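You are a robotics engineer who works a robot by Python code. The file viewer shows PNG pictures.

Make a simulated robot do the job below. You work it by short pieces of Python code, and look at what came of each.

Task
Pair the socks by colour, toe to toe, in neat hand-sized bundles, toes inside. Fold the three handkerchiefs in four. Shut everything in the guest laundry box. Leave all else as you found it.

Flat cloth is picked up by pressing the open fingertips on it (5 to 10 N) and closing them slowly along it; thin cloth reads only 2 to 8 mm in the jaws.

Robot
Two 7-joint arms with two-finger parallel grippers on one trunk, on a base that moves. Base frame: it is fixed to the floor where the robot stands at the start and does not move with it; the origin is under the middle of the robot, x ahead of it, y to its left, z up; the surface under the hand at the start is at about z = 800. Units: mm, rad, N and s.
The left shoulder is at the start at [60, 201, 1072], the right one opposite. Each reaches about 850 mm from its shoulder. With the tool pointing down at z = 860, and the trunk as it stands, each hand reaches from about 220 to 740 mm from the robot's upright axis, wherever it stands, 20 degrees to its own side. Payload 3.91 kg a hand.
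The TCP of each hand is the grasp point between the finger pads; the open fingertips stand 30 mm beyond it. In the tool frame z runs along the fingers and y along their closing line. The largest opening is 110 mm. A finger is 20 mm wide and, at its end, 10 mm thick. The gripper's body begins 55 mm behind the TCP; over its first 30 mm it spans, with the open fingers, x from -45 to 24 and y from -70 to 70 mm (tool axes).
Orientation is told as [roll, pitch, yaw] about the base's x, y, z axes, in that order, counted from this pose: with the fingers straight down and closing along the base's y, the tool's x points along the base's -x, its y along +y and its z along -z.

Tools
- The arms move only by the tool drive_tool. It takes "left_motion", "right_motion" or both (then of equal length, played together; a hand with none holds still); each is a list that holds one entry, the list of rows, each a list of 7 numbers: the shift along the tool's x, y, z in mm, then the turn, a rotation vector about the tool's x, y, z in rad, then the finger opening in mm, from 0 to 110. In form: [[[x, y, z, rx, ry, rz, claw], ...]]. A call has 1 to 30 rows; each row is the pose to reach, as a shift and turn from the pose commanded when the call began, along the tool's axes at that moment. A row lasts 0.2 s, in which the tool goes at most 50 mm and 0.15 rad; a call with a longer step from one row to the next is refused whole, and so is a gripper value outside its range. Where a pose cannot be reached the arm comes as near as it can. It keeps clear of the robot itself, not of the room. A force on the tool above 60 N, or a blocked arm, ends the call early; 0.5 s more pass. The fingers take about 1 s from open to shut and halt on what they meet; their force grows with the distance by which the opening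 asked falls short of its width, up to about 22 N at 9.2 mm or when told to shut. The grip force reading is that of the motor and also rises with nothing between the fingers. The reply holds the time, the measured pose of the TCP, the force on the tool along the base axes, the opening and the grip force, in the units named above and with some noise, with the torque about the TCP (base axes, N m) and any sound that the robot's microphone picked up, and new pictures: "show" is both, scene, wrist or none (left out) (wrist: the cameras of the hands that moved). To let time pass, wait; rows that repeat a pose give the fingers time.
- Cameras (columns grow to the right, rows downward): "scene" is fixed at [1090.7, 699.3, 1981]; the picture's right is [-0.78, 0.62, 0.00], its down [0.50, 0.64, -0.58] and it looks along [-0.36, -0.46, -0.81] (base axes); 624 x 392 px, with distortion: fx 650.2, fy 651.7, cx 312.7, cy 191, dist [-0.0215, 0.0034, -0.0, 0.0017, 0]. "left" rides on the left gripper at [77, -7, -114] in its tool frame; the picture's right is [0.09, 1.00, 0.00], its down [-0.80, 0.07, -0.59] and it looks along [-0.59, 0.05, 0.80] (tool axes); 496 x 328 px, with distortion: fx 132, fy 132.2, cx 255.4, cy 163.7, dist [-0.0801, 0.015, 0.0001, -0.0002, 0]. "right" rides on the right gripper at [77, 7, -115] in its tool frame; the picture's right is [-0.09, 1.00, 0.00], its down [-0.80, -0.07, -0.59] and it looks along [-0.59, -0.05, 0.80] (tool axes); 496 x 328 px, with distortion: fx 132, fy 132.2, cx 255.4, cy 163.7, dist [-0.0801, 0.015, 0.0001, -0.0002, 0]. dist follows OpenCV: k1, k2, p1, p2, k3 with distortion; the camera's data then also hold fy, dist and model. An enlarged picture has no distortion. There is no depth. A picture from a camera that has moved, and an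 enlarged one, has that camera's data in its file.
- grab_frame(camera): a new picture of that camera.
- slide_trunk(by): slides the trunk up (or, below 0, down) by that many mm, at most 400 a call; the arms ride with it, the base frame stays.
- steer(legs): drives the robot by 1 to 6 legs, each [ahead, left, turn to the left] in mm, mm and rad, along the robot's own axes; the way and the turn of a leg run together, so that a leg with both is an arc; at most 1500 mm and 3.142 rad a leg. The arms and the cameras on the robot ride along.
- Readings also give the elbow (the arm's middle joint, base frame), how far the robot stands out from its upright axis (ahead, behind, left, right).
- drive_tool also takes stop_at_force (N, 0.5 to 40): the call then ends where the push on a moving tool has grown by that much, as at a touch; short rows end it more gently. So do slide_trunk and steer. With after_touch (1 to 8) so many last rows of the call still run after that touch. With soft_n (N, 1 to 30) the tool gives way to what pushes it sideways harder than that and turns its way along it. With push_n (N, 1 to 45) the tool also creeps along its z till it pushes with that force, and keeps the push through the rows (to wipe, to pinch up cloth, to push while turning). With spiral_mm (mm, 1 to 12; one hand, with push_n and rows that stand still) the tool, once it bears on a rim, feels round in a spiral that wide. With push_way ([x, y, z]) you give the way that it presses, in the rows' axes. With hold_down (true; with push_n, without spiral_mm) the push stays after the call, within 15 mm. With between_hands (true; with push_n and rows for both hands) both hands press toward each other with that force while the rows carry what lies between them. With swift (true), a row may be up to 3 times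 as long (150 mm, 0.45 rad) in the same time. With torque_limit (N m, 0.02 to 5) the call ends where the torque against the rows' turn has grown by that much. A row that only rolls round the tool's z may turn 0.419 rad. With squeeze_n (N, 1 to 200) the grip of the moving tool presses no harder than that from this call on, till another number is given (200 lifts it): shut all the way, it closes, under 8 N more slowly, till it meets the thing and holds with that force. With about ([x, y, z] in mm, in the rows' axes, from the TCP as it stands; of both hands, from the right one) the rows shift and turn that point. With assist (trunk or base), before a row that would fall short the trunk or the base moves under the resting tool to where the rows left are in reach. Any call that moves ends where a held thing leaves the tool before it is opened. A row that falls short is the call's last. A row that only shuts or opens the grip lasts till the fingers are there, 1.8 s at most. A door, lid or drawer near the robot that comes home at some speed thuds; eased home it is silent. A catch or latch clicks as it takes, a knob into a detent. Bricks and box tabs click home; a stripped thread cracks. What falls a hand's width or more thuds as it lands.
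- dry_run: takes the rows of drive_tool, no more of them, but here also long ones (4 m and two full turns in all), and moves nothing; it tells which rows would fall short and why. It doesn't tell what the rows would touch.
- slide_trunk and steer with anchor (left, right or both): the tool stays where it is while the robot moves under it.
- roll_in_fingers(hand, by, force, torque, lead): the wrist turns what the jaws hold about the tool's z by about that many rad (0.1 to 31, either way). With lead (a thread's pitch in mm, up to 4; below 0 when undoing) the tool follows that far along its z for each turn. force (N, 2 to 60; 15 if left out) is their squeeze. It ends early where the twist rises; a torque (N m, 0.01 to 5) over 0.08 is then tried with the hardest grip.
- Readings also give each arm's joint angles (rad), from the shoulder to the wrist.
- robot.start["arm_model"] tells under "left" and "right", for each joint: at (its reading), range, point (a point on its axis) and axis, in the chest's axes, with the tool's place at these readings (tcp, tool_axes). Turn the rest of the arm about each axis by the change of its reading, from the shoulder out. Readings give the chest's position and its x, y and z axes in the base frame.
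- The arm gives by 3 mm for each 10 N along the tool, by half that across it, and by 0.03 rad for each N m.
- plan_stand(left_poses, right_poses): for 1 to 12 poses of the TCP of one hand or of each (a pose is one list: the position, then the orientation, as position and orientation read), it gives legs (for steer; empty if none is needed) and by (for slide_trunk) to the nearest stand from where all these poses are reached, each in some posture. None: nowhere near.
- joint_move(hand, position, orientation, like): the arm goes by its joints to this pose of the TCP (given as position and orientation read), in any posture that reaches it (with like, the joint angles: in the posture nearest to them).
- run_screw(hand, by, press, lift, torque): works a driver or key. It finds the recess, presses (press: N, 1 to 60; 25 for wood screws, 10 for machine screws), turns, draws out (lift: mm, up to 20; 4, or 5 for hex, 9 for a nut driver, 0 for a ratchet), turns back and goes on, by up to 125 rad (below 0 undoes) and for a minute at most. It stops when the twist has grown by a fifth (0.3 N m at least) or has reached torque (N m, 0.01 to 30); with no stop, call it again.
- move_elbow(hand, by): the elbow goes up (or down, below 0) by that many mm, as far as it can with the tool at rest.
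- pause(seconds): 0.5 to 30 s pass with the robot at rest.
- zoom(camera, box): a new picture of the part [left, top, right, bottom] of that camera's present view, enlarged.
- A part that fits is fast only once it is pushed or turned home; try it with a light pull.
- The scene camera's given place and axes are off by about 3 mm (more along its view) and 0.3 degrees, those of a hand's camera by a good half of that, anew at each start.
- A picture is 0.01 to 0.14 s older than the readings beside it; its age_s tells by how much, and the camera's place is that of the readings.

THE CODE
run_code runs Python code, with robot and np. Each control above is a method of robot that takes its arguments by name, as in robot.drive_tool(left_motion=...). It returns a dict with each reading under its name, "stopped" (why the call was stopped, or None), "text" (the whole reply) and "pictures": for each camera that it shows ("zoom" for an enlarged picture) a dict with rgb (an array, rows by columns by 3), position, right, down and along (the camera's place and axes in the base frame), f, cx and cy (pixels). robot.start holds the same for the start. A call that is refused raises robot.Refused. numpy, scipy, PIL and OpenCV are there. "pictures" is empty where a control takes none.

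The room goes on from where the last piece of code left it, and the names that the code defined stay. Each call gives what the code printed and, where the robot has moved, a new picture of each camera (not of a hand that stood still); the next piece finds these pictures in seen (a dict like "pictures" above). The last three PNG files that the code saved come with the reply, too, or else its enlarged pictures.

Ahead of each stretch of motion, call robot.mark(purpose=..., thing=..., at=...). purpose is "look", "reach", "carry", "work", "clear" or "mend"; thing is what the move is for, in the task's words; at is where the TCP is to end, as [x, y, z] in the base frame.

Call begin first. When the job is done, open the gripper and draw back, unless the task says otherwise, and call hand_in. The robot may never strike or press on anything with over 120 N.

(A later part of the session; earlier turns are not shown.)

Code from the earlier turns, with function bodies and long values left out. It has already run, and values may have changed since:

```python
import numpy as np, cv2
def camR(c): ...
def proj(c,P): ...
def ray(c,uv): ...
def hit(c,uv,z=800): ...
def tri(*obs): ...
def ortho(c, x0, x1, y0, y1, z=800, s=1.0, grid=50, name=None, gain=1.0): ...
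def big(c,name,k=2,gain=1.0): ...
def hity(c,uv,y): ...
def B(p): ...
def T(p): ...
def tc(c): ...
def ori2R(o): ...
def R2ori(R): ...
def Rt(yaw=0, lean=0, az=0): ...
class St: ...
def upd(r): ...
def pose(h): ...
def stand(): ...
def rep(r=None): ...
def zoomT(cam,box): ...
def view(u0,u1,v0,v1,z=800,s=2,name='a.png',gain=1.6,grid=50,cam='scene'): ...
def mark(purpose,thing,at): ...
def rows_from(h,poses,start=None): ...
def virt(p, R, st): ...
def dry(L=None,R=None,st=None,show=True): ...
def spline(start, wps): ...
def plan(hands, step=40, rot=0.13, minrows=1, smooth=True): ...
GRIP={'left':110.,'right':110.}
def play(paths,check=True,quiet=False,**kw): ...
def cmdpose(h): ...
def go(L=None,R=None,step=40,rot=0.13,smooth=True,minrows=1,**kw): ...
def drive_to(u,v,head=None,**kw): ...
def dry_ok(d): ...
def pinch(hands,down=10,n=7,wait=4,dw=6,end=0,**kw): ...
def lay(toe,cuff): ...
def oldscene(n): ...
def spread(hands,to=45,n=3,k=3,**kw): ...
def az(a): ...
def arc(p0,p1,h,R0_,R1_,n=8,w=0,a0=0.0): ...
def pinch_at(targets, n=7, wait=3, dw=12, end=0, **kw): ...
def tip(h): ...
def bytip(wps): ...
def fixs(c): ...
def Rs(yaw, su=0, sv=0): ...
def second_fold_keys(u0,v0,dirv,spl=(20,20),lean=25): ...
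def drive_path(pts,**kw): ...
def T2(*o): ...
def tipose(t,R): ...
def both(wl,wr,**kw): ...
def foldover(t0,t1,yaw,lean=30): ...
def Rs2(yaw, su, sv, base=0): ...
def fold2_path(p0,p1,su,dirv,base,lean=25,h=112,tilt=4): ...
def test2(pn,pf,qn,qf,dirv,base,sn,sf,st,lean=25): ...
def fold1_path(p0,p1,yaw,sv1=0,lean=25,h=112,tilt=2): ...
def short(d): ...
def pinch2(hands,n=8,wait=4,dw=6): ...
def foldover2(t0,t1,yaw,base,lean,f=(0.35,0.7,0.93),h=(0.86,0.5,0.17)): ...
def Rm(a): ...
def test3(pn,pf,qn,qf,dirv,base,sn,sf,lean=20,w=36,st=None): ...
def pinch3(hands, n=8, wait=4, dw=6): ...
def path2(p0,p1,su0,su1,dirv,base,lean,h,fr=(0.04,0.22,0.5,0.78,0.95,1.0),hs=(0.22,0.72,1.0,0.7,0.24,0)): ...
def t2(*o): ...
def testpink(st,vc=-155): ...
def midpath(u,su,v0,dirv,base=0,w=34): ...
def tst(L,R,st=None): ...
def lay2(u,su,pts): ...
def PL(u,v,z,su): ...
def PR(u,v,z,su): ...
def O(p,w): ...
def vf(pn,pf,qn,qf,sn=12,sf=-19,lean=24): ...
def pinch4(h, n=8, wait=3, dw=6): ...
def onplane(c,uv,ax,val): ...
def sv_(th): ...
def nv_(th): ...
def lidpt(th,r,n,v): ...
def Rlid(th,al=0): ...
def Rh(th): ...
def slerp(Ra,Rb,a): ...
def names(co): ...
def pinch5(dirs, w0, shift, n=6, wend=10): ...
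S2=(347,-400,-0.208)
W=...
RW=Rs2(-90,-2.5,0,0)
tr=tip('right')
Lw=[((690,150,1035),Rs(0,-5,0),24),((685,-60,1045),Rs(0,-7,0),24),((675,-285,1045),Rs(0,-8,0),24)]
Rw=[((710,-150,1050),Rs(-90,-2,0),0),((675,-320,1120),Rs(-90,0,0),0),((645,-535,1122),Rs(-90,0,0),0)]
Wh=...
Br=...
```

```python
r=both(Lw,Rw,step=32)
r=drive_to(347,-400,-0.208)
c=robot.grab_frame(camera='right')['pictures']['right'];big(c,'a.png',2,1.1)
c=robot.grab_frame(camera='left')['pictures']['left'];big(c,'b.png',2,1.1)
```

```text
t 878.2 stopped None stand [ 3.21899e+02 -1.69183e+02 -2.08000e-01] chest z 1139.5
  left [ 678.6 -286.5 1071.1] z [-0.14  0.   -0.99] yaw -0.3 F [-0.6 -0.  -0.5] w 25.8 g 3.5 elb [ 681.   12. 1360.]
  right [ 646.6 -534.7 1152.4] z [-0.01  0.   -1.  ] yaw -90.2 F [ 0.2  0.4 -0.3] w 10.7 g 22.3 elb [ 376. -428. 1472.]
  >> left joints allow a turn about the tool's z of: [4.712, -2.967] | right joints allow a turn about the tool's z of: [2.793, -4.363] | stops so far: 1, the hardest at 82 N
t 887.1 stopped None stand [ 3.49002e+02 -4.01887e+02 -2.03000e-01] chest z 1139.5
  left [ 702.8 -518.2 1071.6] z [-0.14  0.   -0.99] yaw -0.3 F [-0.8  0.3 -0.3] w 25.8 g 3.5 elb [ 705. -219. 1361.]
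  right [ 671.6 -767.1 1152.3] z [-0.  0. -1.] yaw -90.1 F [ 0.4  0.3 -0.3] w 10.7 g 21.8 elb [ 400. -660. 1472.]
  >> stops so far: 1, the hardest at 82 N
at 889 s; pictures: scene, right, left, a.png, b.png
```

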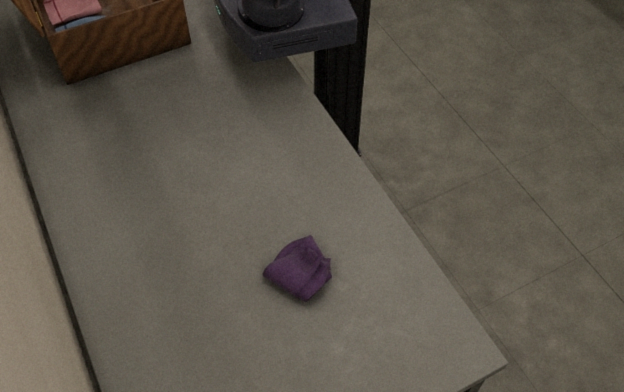

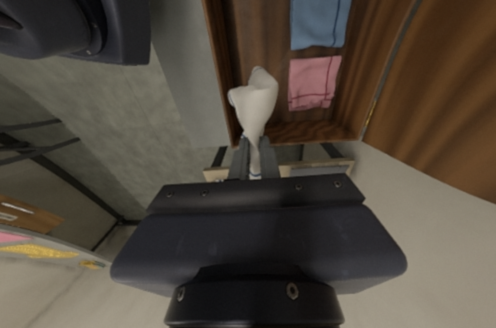

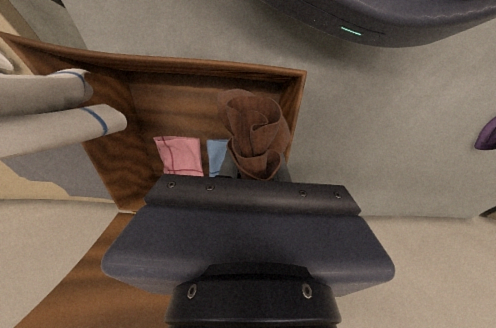

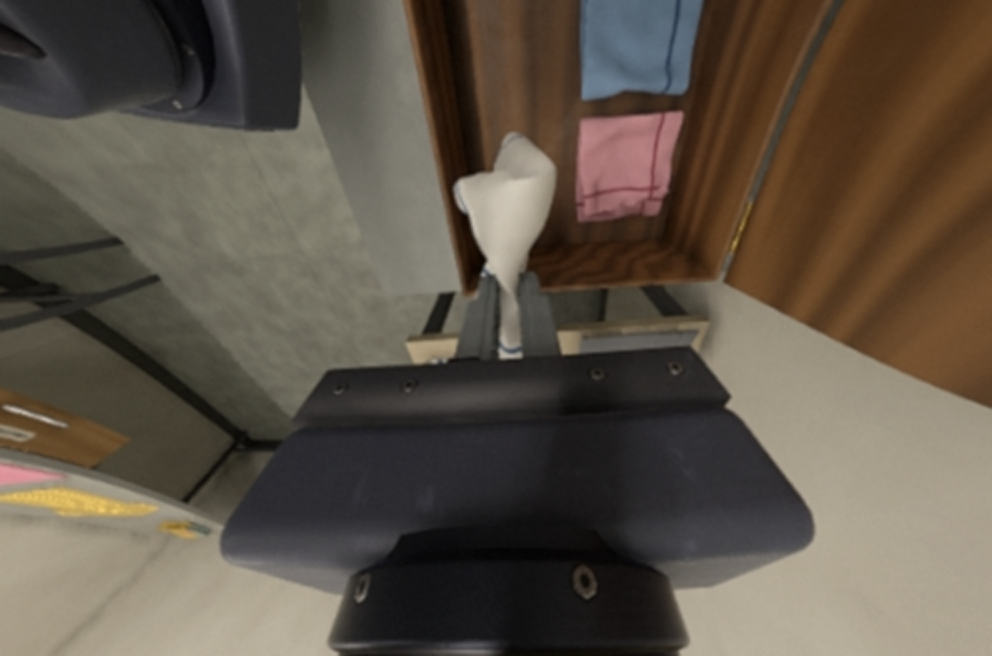

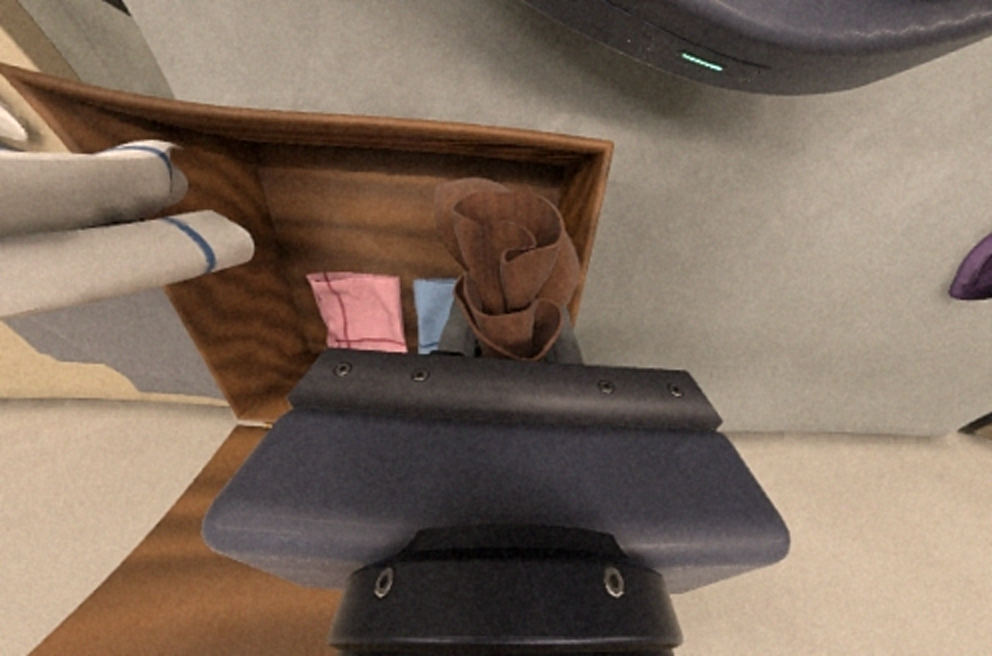

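```python
cR_=tc(robot.grab_frame(camera='right')['pictures']['right']);cL_=tc(robot.grab_frame(camera='left')['pictures']['left'])
print(tip('right'),t2((cR_,(513,133)),(cL_,(252,245))),t2((cR_,(455,190)),(cL_,(178,150))))
print('rim FL inner',hit(cL_,np.array([600,152])/2,960),'rim FR inner',hit(cR_,np.array([470,287])/2,960),'floor FR',hit(cL_,np.array([262,168])/2,808))
```

```text
[ 671.47804303 -767.13435328 1122.300375  ] (array([ 682.5, -684.9, 1030.8]), array([2.2, 2.2])) (array([ 630.6, -721. , 1019.8]), array([3.2, 3.2]))
rim FL inner [ 611.45485609 -454.00636446  960.        ] rim FR inner [ 610.37793562 -845.4003881   960.        ] floor FR [ 636.68830061 -849.42359487  808.        ]
at 889 s; pictures: none, as the robot has not moved
```

```python
mark('carry','white handkerchief and brown socks',(764,-765,850))
Wh=[((666,-765,1040),Rs(-90,-2,0),0),((660,-765,955),Rs(-90,-8,0),0),((666,-765,918),Rs(-90,-13,0),0),((696,-765,878),Rs(-90,-19,0),0),((727,-765,845),Rs(-90,-25,0),0),((748,-765,825),Rs(-90,-28,0),0)]
Br=[((697,-524,1000),Rs(0,-10,0),24),((696,-528,950),Rs(0,-12,0),24),((695,-530,910),Rs(0,-12,0),24),((694,-530,872),Rs(0,-12,0),24),((693,-530,840),Rs(0,-12,0),24),((693,-530,816),Rs(0,-12,0),24)]
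r=both(Br,Wh,step=22)
c=robot.grab_frame(camera='right')['pictures']['right'];big(c,'a.png',2,1.2)
c=robot.grab_frame(camera='left')['pictures']['left'];big(c,'b.png',2,1.3)
```

```text
t 892.4 stopped None stand [ 3.48983e+02 -4.01789e+02 -2.03000e-01] chest z 1138.6
  left [ 699.1 -529.8  845.5] z [-0.21  0.   -0.98] yaw 0.2 F [-0.7  0.2  0. ] w 25.8 g 3.9 elb [ 765. -283. 1238.]
  right [ 761.2 -764.4  851.5] z [-0.47 -0.   -0.88] yaw -89.9 F [-0.2  0.4  0.3] w 10.6 g 21.3 elb [ 682. -635. 1260.]
  >> left joints allow a turn about the tool's z of: [4.538, -2.967] | right joints allow a turn about the tool's z of: [2.269, -4.712] | stops so far: 1, the hardest at 82 N
at 892 s; pictures: scene, right, left, a.png, b.png
```

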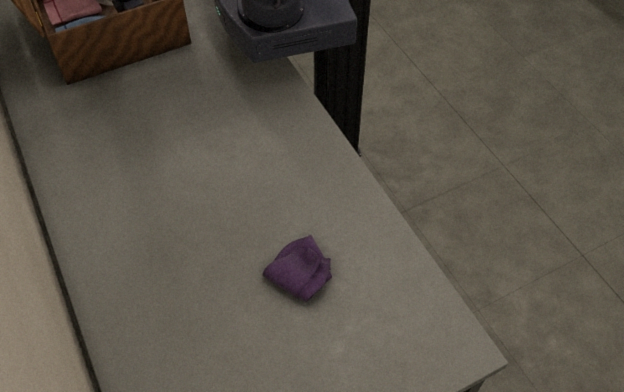

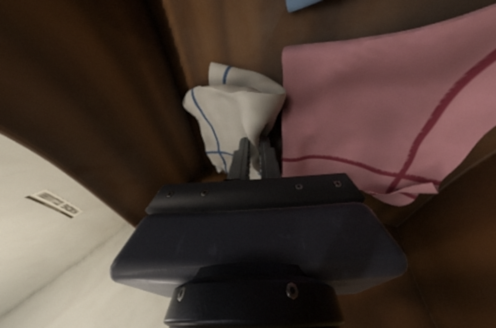

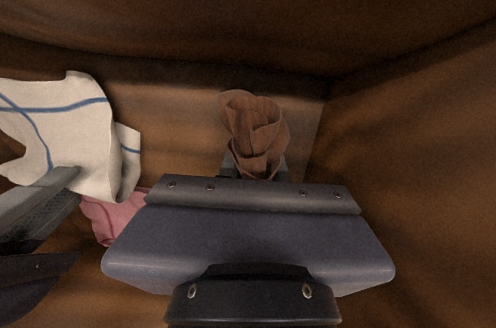

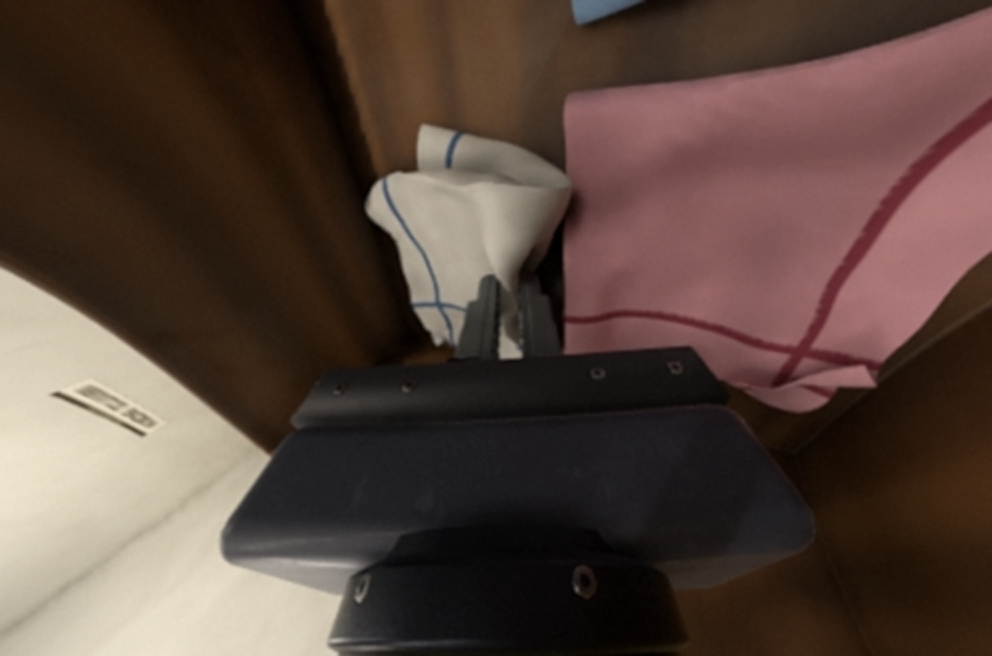

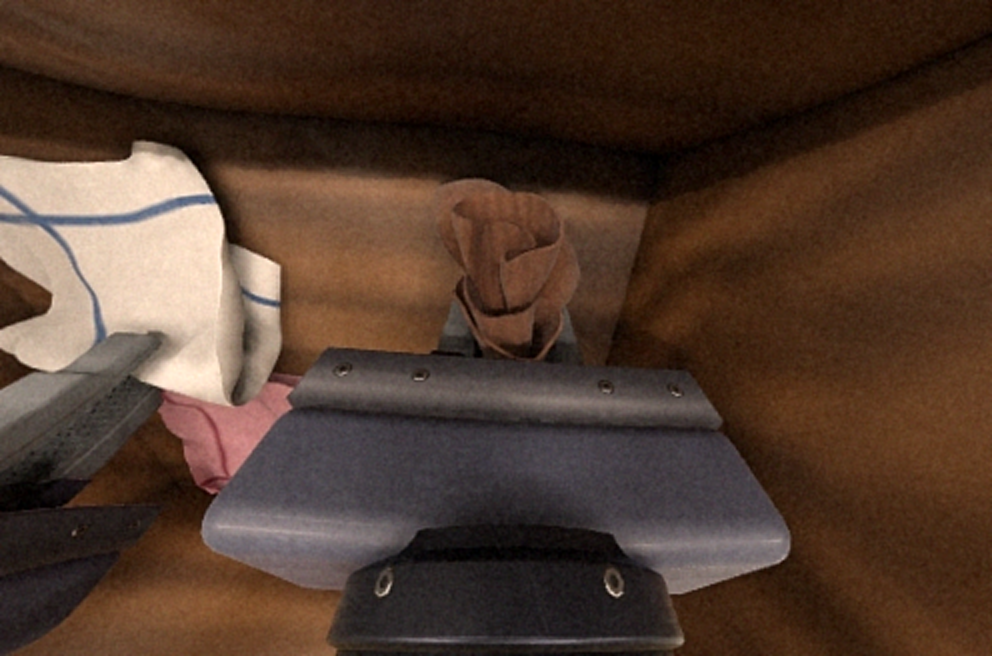

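```python
mark('clear','white handkerchief and brown socks',(700,-530,1040))
RL=Rs(0,-12,0);RR=Rs(-90,-28,0)
r=both([((693,-531,815),RL,50),((693,-532,815),RL,75),((693,-533,816),RL,96)],[((749,-765,826),RR,18),((750,-765,828),RR,28),((752,-765,831),RR,32)],minrows=5,quiet=True)
r=both([((698,-533,860),Rs(0,-10,0),98),((704,-533,930),Rs(0,-6,0),100),((700,-530,1010),Rs(0,0,0),105)],[((768,-765,862),Rs(-90,-24,0),32),((760,-765,940),Rs(-90,-10,0),32),((730,-770,1030),Rs(-90,0,0),32)],step=30)
view(590,950,-880,-430,z=815,s=2.5,name='a.png',cam='left',gain=1.2)
view(590,950,-880,-430,z=812,s=2.5,name='b.png',cam='right',gain=1.2)
```

```text
t 896.6 stopped None stand [ 3.48983e+02 -4.01789e+02 -2.03000e-01] chest z 1139.2
  left [ 699.1 -530.2 1040.3] z [ 0.  0. -1.] yaw 0.2 F [-0.8  0.3 -0.3] w 104.6 g 0.1 elb [ 697. -241. 1368.]
  right [ 730.3 -768.5 1060. ] z [-0. -0. -1.] yaw -90.2 F [0.3 0.2 0.2] w 32.6 g 0.1 elb [ 508. -638. 1446.]
  >> left joints allow a turn about the tool's z of: [4.887, -2.793] | right joints allow a turn about the tool's z of: [2.618, -4.538] | stops so far: 1, the hardest at 82 N
at 897 s; pictures: scene, right, left, a.png, b.png
```

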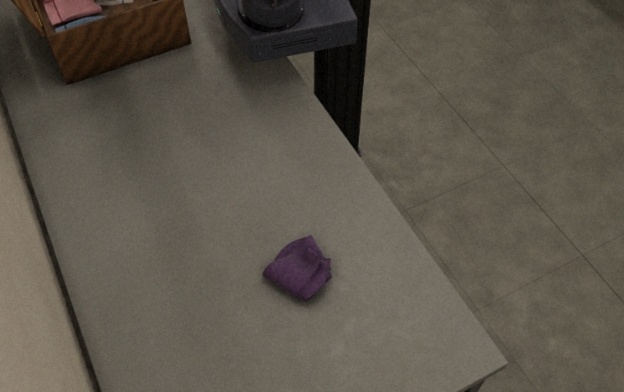

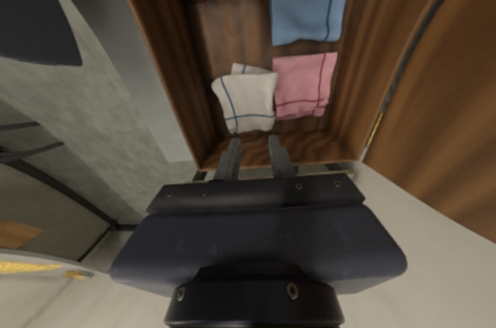

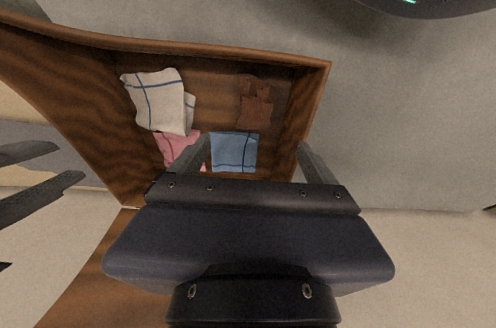

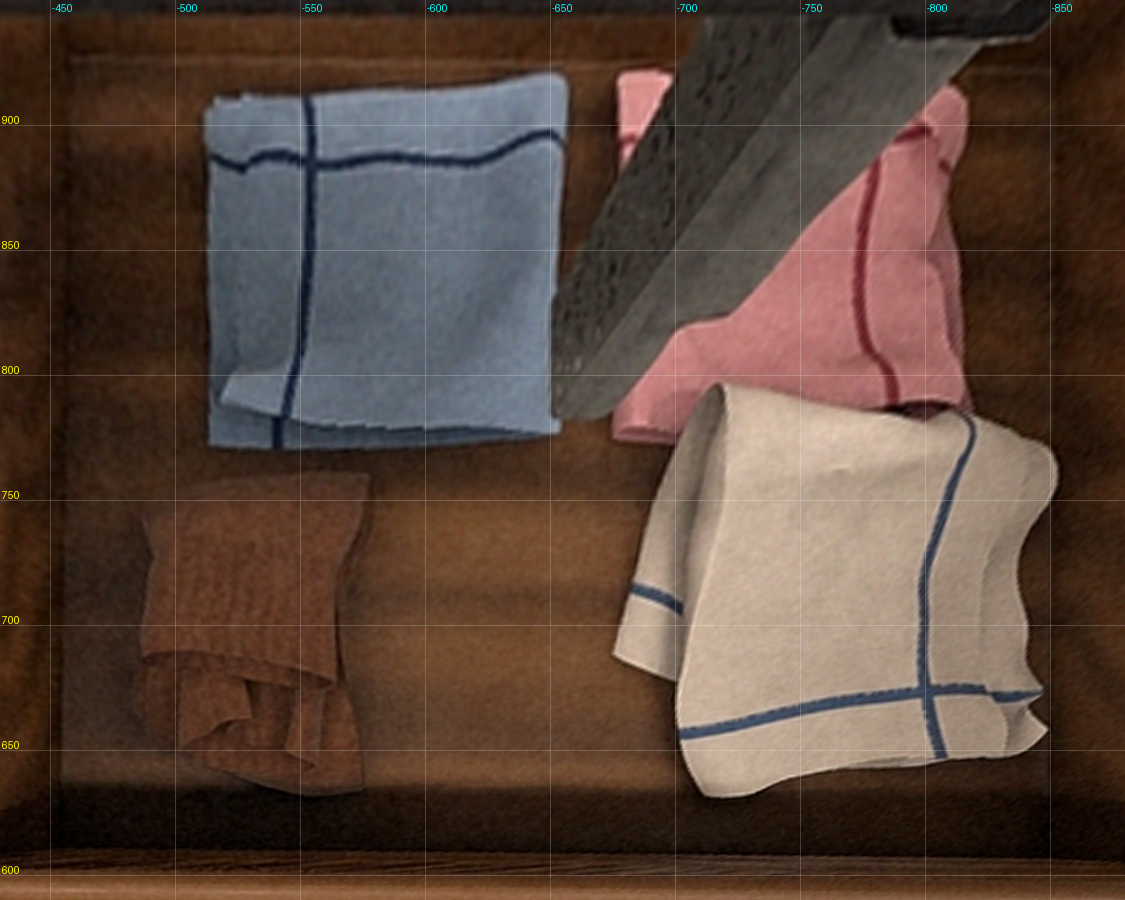

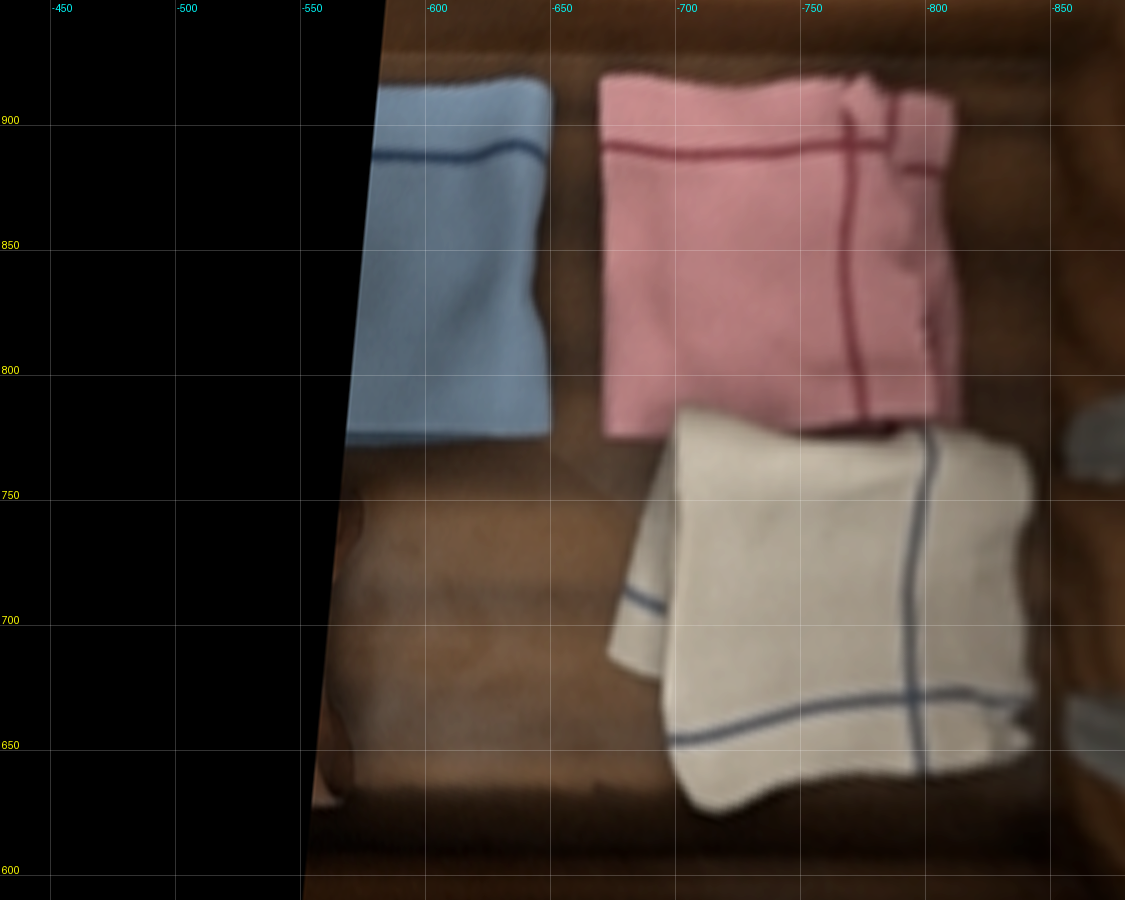

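```python
zL=zoomT('left',[110,55,210,145]);zR=zoomT('right',[195,50,295,140])
big(zL,'a.png',2,1.2);big(zR,'b.png',2,1.2)
```

```text
at 897 s; pictures: a.png, b.png
```

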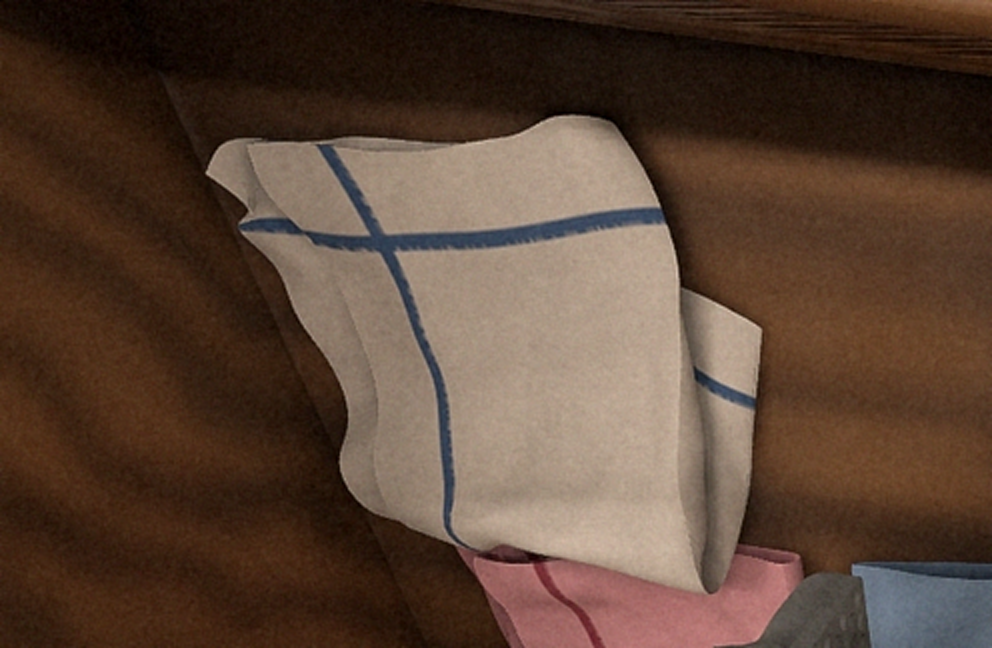

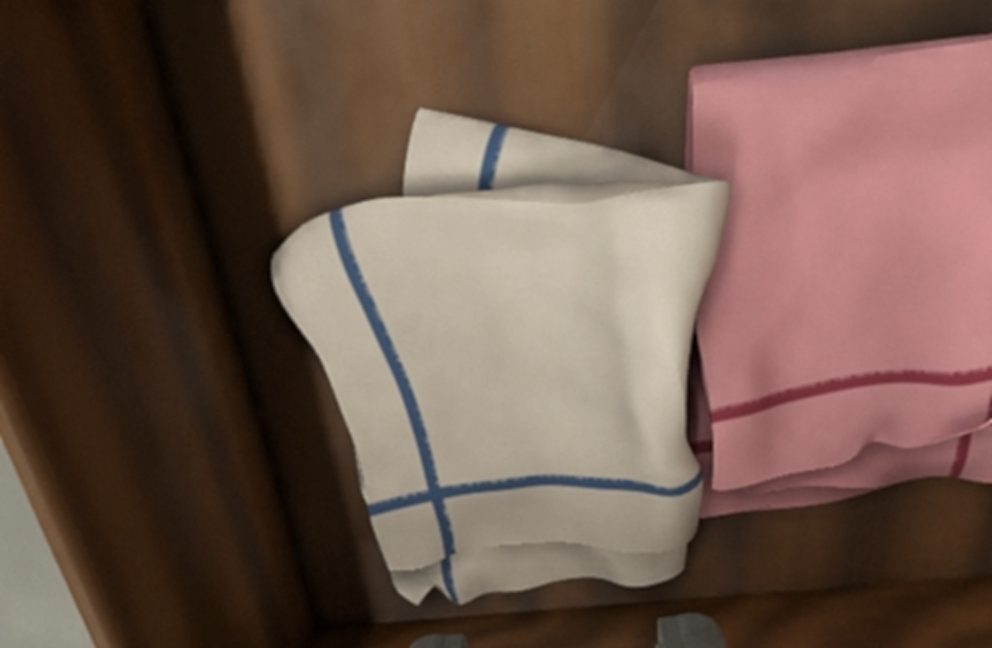

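```python
for n,a,b in [('lower corner',(762,328),(421,108)),('lower stripe',(755,403),(499,126)),('top stripe',(665,215),(336,211)),('top corner',(590,116),(272,262)),('centre',(711,594),(727,181)),('cross',(382,242),(436,493)),('inner corner',(207,173),(417,604)),('top raw corner',(250,145),(392,571)),('stripe at crease',(462,546),(701,474))]:
    print(n,t2((zL,a),(zR,b)))
```

```text
lower corner (array([ 689.3, -674.6,  813.7]), array([0.8, 0.8]))
lower stripe (array([ 714.5, -681.2,  816.8]), array([0.1, 0.1]))
top stripe (array([ 656.4, -698.8,  818.6]), array([0.4, 0.4]))
top corner (array([ 632.1, -711.2,  826.1]), array([1.2, 1.2]))
centre (array([ 784.2, -702. ,  841.6]), array([0.7, 0.7]))
cross (array([ 673. , -793.8,  822. ]), array([1., 1.]))
inner corner (array([ 657.6, -837.3,  826.8]), array([0.7, 0.7]))
top raw corner (array([ 649.1, -823.6,  822.3]), array([0.6, 0.6]))
stripe at crease (array([ 773.6, -791. ,  843.2]), array([3.4, 3.4]))
at 897 s; pictures: none, as the robot has not moved
```

```python
RT2=Rs(-180,-12,0)
Rw=[((712,-750,1010),Rs(-125,-4,0),30),((690,-725,960),Rs(-165,-9,0),30),((668,-710,880),RT2,30),((660,-709,845),RT2,30)]
Lw=[((700,-400,1030),Rs(0,0,0),110),((690,-150,1020),Rs(0,0,0),110),((675,130,980),Rs(4,0,0),110),((662,290,930),Rs(8,0,0),110)]
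print(Rs(-180,-12,0).round(2))
print(tst(Lw,Rw+[]), tst(None,Rw+[((657,-709,812),RT2,30),((706,-688,822),Rs2(-180,-12,0,-14),0)]))
```

```text
[[ 0.98  0.   -0.21]
 [ 0.   -1.    0.  ]
 [-0.21 -0.   -0.98]]
every row is in reach every row is in reach
at 897 s; pictures: scene
```

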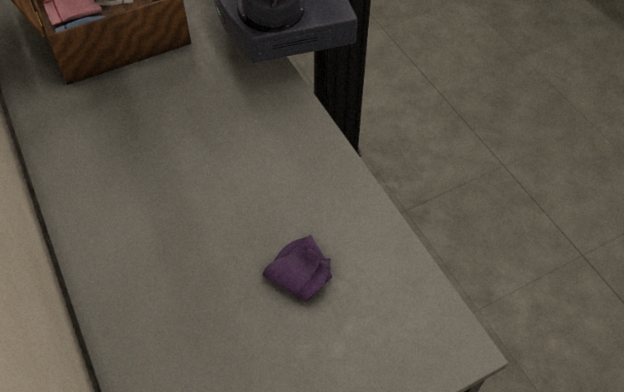

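```python
RT2=Rs(-180,-15,0)
Rw=[((712,-750,1010),Rs(-125,-4,0),30),((692,-725,960),Rs(-165,-11,0),30),((670,-710,880),RT2,30),((662,-709,845),RT2,30)]
mark('mend','white handkerchief',(667,-709,841))
r=both(Lw,Rw,step=45);GRIP['right']=30;GRIP['left']=110
big(zoomT('right',[150,40,360,195]),'a.png',2,1.2)
view(560,780,200,420,z=815,s=4,name='b.png',gain=1.3,cam='left')
```

```text
t 901.9 stopped None stand [ 3.48983e+02 -4.01789e+02 -2.03000e-01] chest z 1139.3
  left [661.9 290.5 958.9] z [ 0. -0. -1.] yaw 7.9 F [-0.5  0.3  0. ] w 108.6 g 0.0 elb [ 526.   56. 1325.]
  right [ 670.2 -708.5  874.3] z [-0.26 -0.   -0.96] yaw -179.7 F [-0.1  0.3  0.1] w 29.6 g 0.2 elb [ 643. -536. 1320.]
  >> left joints allow a turn about the tool's z of: [2.269, -4.363] | right joints allow a turn about the tool's z of: [1.047, -6.283] | stops so far: 1, the hardest at 82 N
at 902 s; pictures: scene, right, left, a.png, b.png
```

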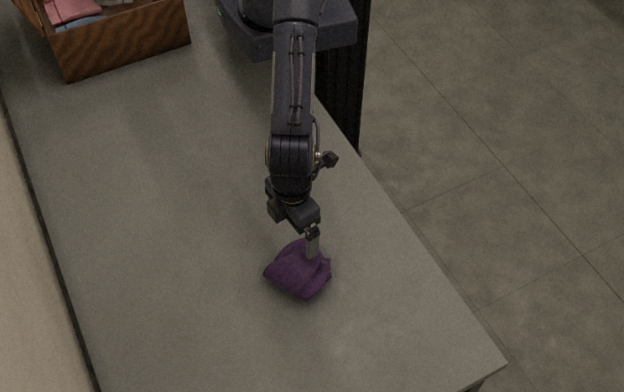

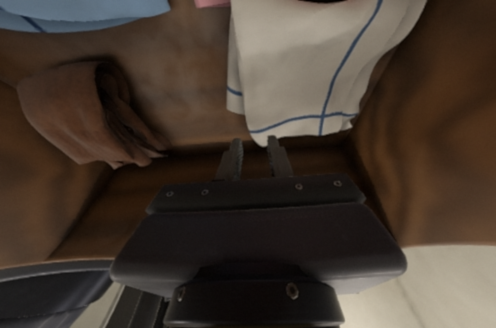

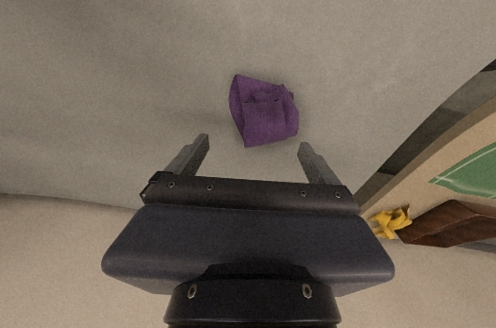

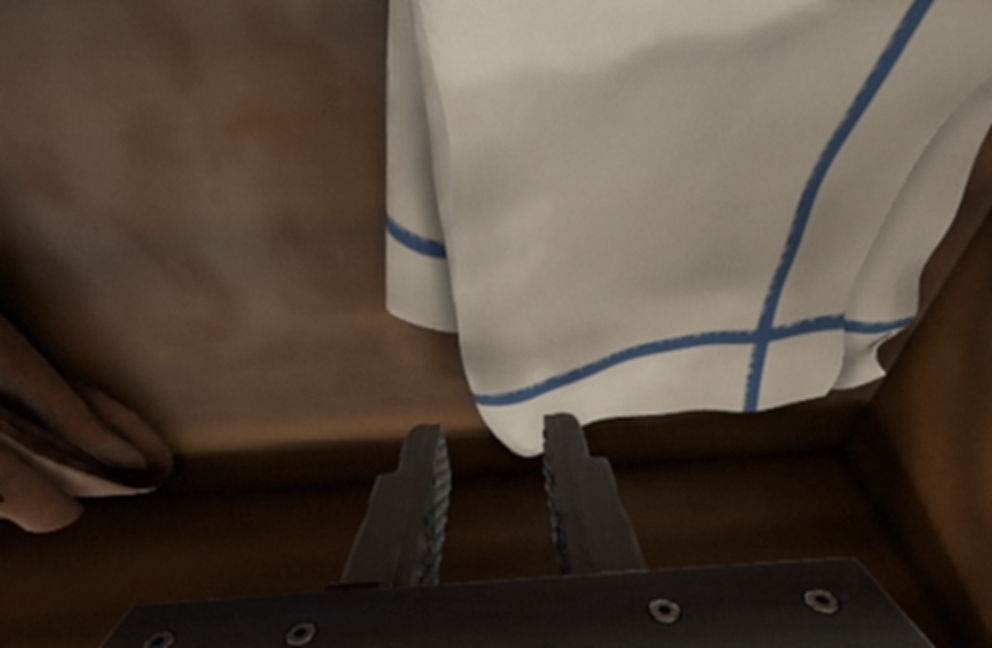

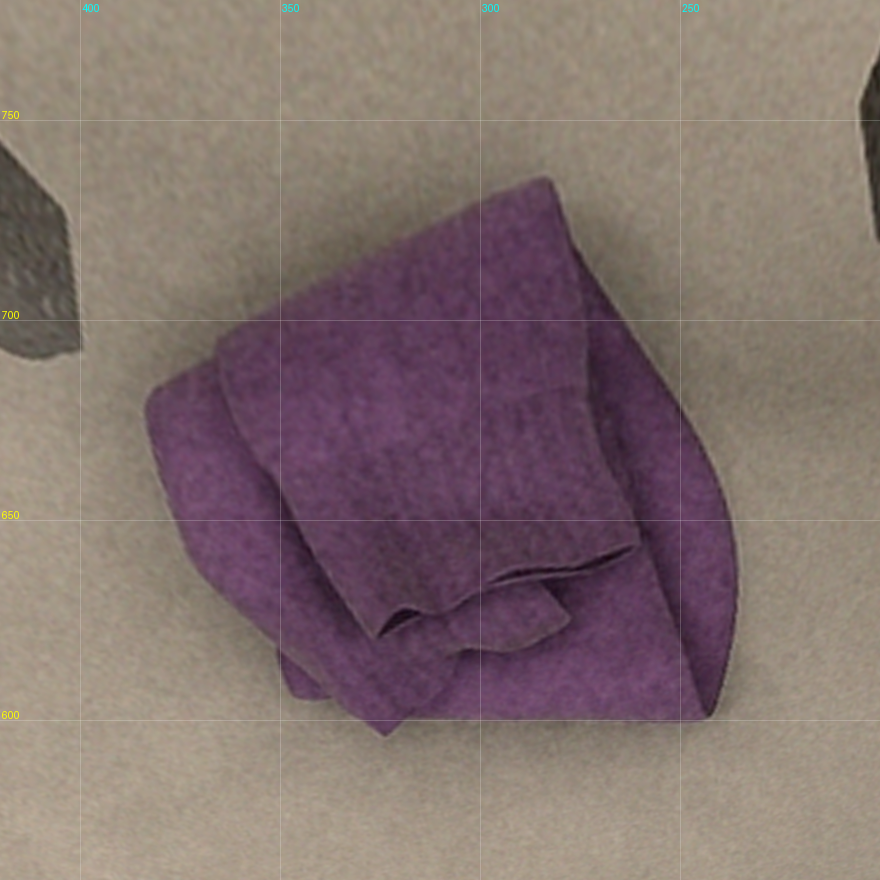

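```python
r=go(R=bytip([((659,-708,813),RT2,30)]),step=10)
r=go(R=bytip([((659,-708,813),RT2,w_) for w_ in (20,10,0)]),minrows=3);GRIP['right']=0
big(zoomT('right',[150,20,360,195]),'a.png',2,1.2)
assert pose('right')[2]>1.5
mark('mend','white handkerchief',(712,-690,854))
W=[((661,-708,826),RT2,0),((684,-700,829),Rs2(-180,-15,0,-6),0),((707,-690,826),Rs2(-180,-14,0,-13),0)]
r=go(R=bytip(W),step=8)
c=robot.grab_frame(camera='right')['pictures']['right'];big(c,'b.png',2,1.3)
```

```text
t 903.1 stopped None stand [ 3.48983e+02 -4.01789e+02 -2.03000e-01] chest z 1139.3
  left [662.6 290.5 958.7] z [ 0. -0. -1.] yaw 7.9 F [-0.7  0.5  0. ] w 108.6 g 0.2 elb [ 526.   56. 1325.]
  right [ 666.4 -707.5  842.3] z [-0.25  0.   -0.97] yaw 179.7 F [-0.   0.6  0. ] w 29.6 g 0.0 elb [ 657. -547. 1301.]
  >> right joints allow a turn about the tool's z of: [1.047, -6.283] | stops so far: 1, the hardest at 82 N
t 904.4 stopped None stand [ 3.48983e+02 -4.01789e+02 -2.03000e-01] chest z 1139.3
  left [662.6 290.5 958.7] z [ 0. -0. -1.] yaw 7.9 F [-0.6  0.3  0. ] w 108.6 g 0.1 elb [ 526.   56. 1325.]
  right [ 666.9 -708.8  842.2] z [-0.26  0.   -0.97] yaw -179.8 F [-0.1  0.6 -0.1] w 0.0 g 0.0 elb [ 659. -547. 1299.]
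  >> right joints allow a turn about the tool's z of: [1.047, -6.283] | stops so far: 1, the hardest at 82 N
Traceback (most recent call last):
  File "code280", line 4, in <module>
    assert pose('right')[2]>1.5
           ^^^^^^^^^^^^^^^^^^^^
AssertionError
at 904 s; pictures: scene, right, a.png
```

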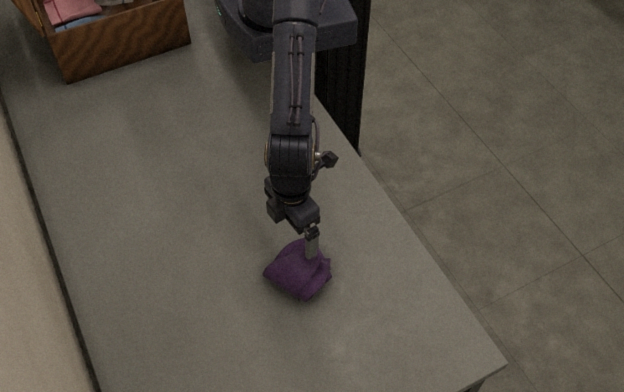

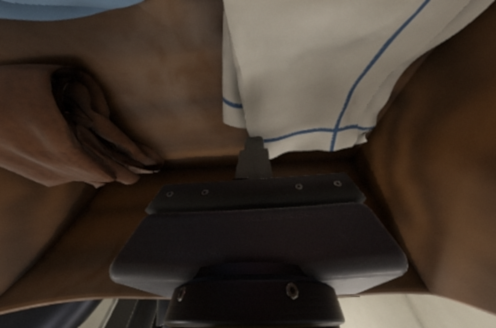

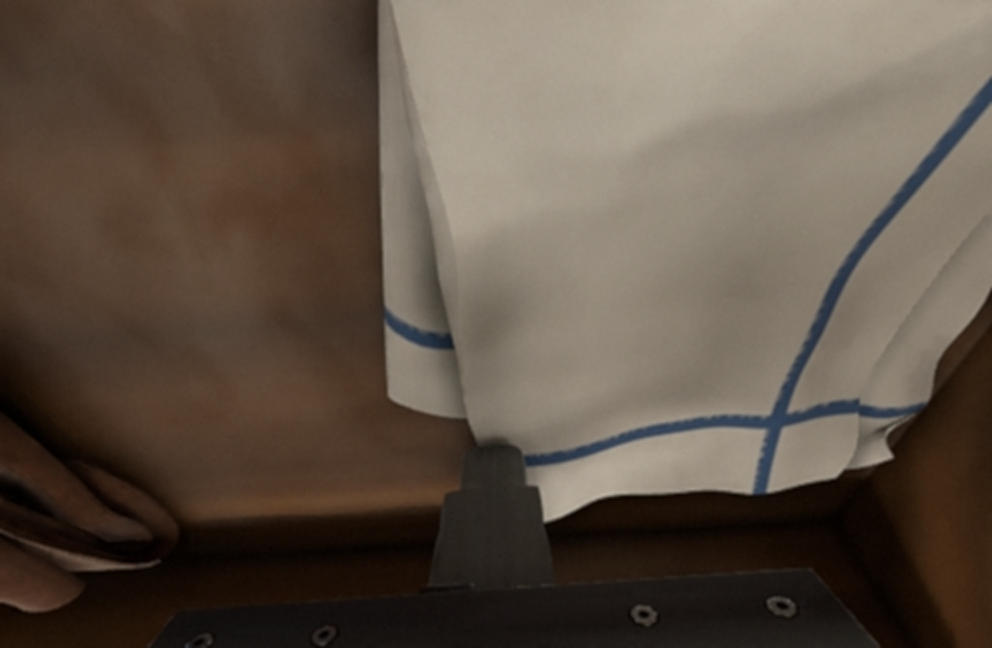

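```python
RT2=Rs(-180,-13,0)
r=go(R=bytip([((657,-709,818),RT2,16),((656,-710,814),RT2,32)]),minrows=3,quiet=True);GRIP['right']=32
r=upd(robot.drive_tool(right_motion=[[[0,0,0,0,0,0,32]]*5+[[0,0,0,0,0,0,float(x)] for x in (26,20,14,8)]],push_n=5));rep(r)
r=upd(robot.drive_tool(right_motion=[[[0,0,-0.7,0,0,0,0]]*3]));rep(r);GRIP['right']=0
print(tip('right'))
big(zoomT('right',[150,20,360,195]),'a.png',2,1.2)
```

```text
t 908.3 stopped None stand [ 3.48983e+02 -4.01789e+02 -2.03000e-01] chest z 1139.3
  left [662.5 290.6 958.7] z [ 0. -0. -1.] yaw 7.9 F [-0.7  0.3 -0.1] w 108.6 g 0.1 elb [ 526.   56. 1325.]
  right [ 661.7 -709.6  838.6] z [-0.23 -0.   -0.97] yaw 179.8 F [0.1 0.8 4.7] w 8.2 g 0.1 elb [ 657. -555. 1305.]
  >> right joints allow a turn about the tool's z of: [1.047, -6.283] | stops so far: 1, the hardest at 82 N
t 909.5 stopped None stand [ 3.49002e+02 -4.01887e+02 -2.03000e-01] chest z 1139.3
  left [662.5 290.5 958.7] z [ 0. -0. -1.] yaw 7.9 F [-0.6  0.4 -0.1] w 108.6 g 0.1 elb [ 526.   56. 1325.]
  right [ 661.4 -709.4  838.6] z [-0.23 -0.   -0.97] yaw 179.9 F [0.3 0.8 4.8] w 1.8 g 12.3 elb [ 657. -554. 1304.]
  >> right joints allow a turn about the tool's z of: [1.047, -6.283] | stops so far: 1, the hardest at 82 N
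[ 654.67539066 -709.54640484  809.36998703]
at 910 s; pictures: scene, right, a.png
```

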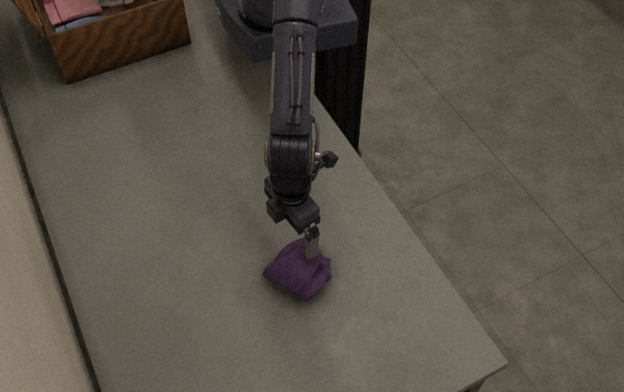

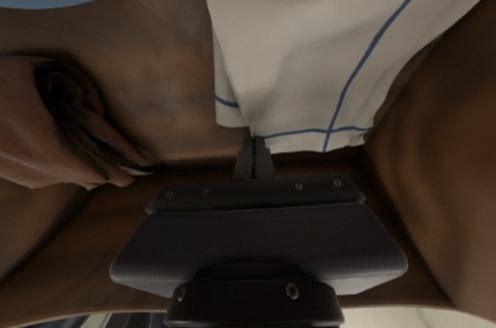

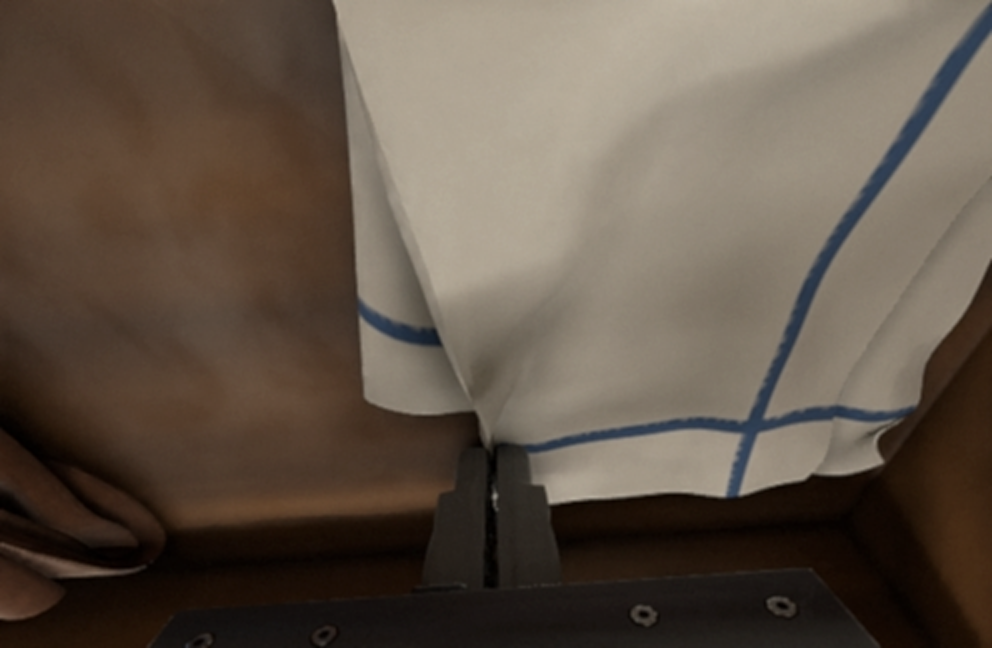

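```python
mark('mend','white handkerchief',(712,-684,850))
W=[((656,-709,822),RT2,0),((680,-698,826),Rs2(-180,-13,0,-6),0),((705,-684,822),Rs2(-180,-13,0,-13),0)]
r=go(R=bytip(W),step=8)
c=robot.grab_frame(camera='right')['pictures']['right'];big(c,'b.png',2,1.3)
view(620,860,-880,-620,z=812,s=3.5,name='a.png',cam='right',gain=1.3)
```

```text
t 911.6 stopped None stand [ 3.48983e+02 -4.01789e+02 -2.03000e-01] chest z 1139.3
  left [662.6 290.5 958.8] z [ 0. -0. -1.] yaw 7.9 F [-0.6  0.3  0. ] w 108.6 g 0.1 elb [ 526.   56. 1325.]
  right [ 711.9 -686.1  852.5] z [-0.22  0.06 -0.97] yaw 167.1 F [-0.1  0.5  0. ] w 1.8 g 12.3 elb [ 656. -531. 1297.]
  >> right joints allow a turn about the tool's z of: [0.698, -6.283] | stops so far: 1, the hardest at 82 N
at 912 s; pictures: scene, right, b.png, a.png
```

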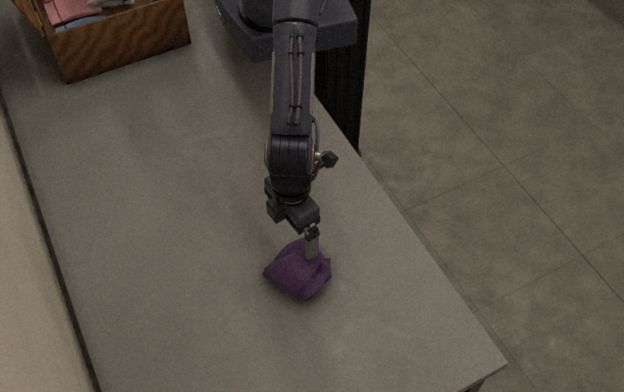

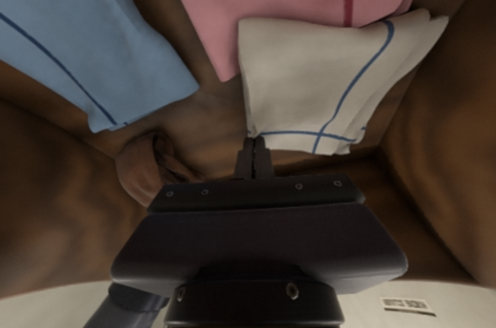

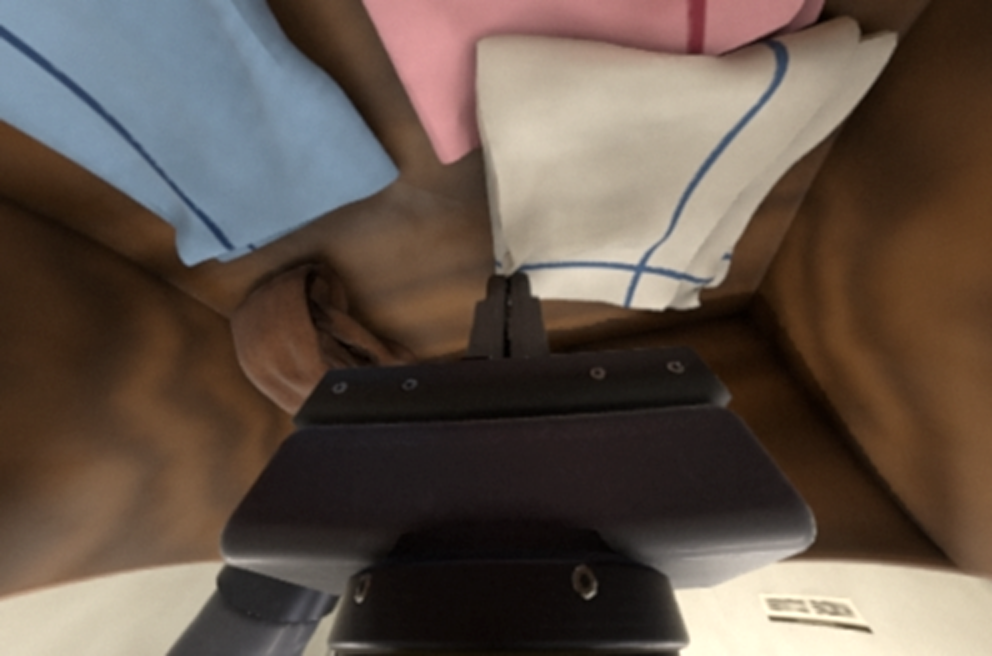

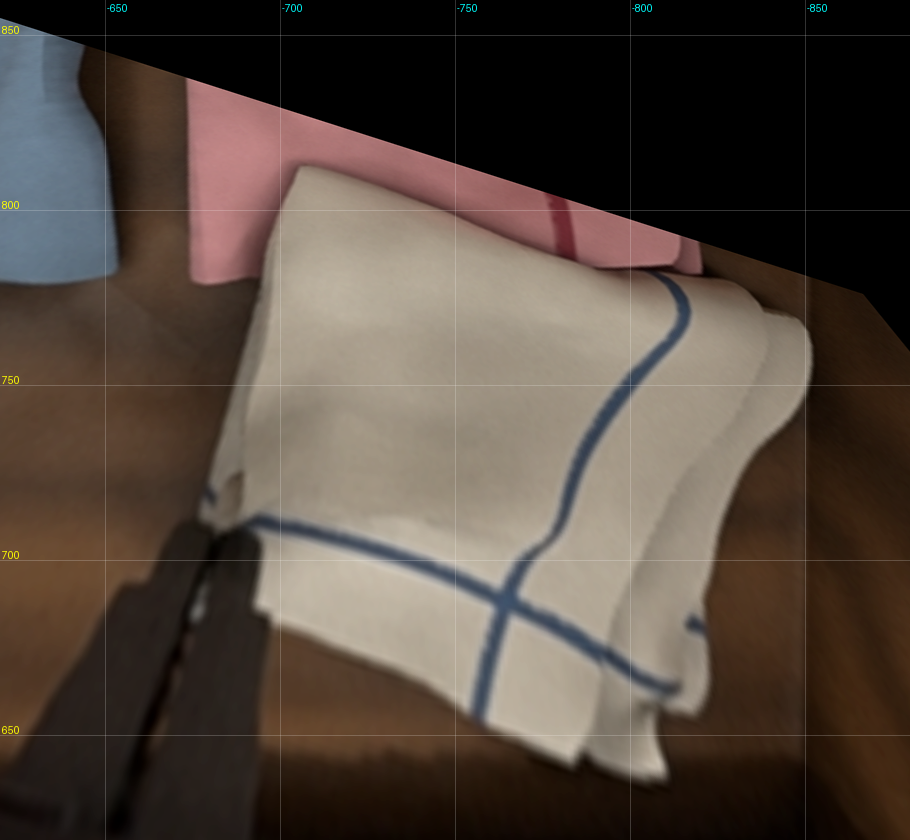

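```python
RT3=Rs2(-180,-13,0,-13)
mark('clear','white handkerchief',(745,-760,905))
r=go(R=bytip([((707,-683,818),RT3,0)]),quiet=True)
r=go(R=bytip([((707,-683,819),RT3,22)]),minrows=3,quiet=True)
RP=Rs2(-180,0,0,-16)
r=go(R=bytip([((712,-685,855),Rs2(-180,-9,0,-14),30),((742,-745,885),RP,60)]),step=20);GRIP['right']=60
c=robot.grab_frame(camera='right')['pictures']['right'];big(c,'b.png',2,1.3)
view(620,860,-880,-620,z=815,s=3.5,name='a.png',cam='right',gain=1.3)
big(zoomT('scene',[30,0,170,60]),'c.png',2,1.6)
```

```text
t 914.6 stopped None stand [ 3.48983e+02 -4.01789e+02 -2.03000e-01] chest z 1139.3
  left [662.7 290.4 958.8] z [ 0. -0. -1.] yaw 7.9 F [-0.6  0.4 -0.4] w 108.6 g 0.1 elb [ 526.   57. 1325.]
  right [ 742.  -746.5  915.4] z [-0.    0.01 -1.  ] yaw 164.2 F [0.2 0.4 0.1] w 59.8 g 0.1 elb [ 629. -565. 1348.]
  >> right joints allow a turn about the tool's z of: [0.873, -6.283] | stops so far: 1, the hardest at 82 N
at 915 s; pictures: scene, right, b.png, a.png, c.png
```

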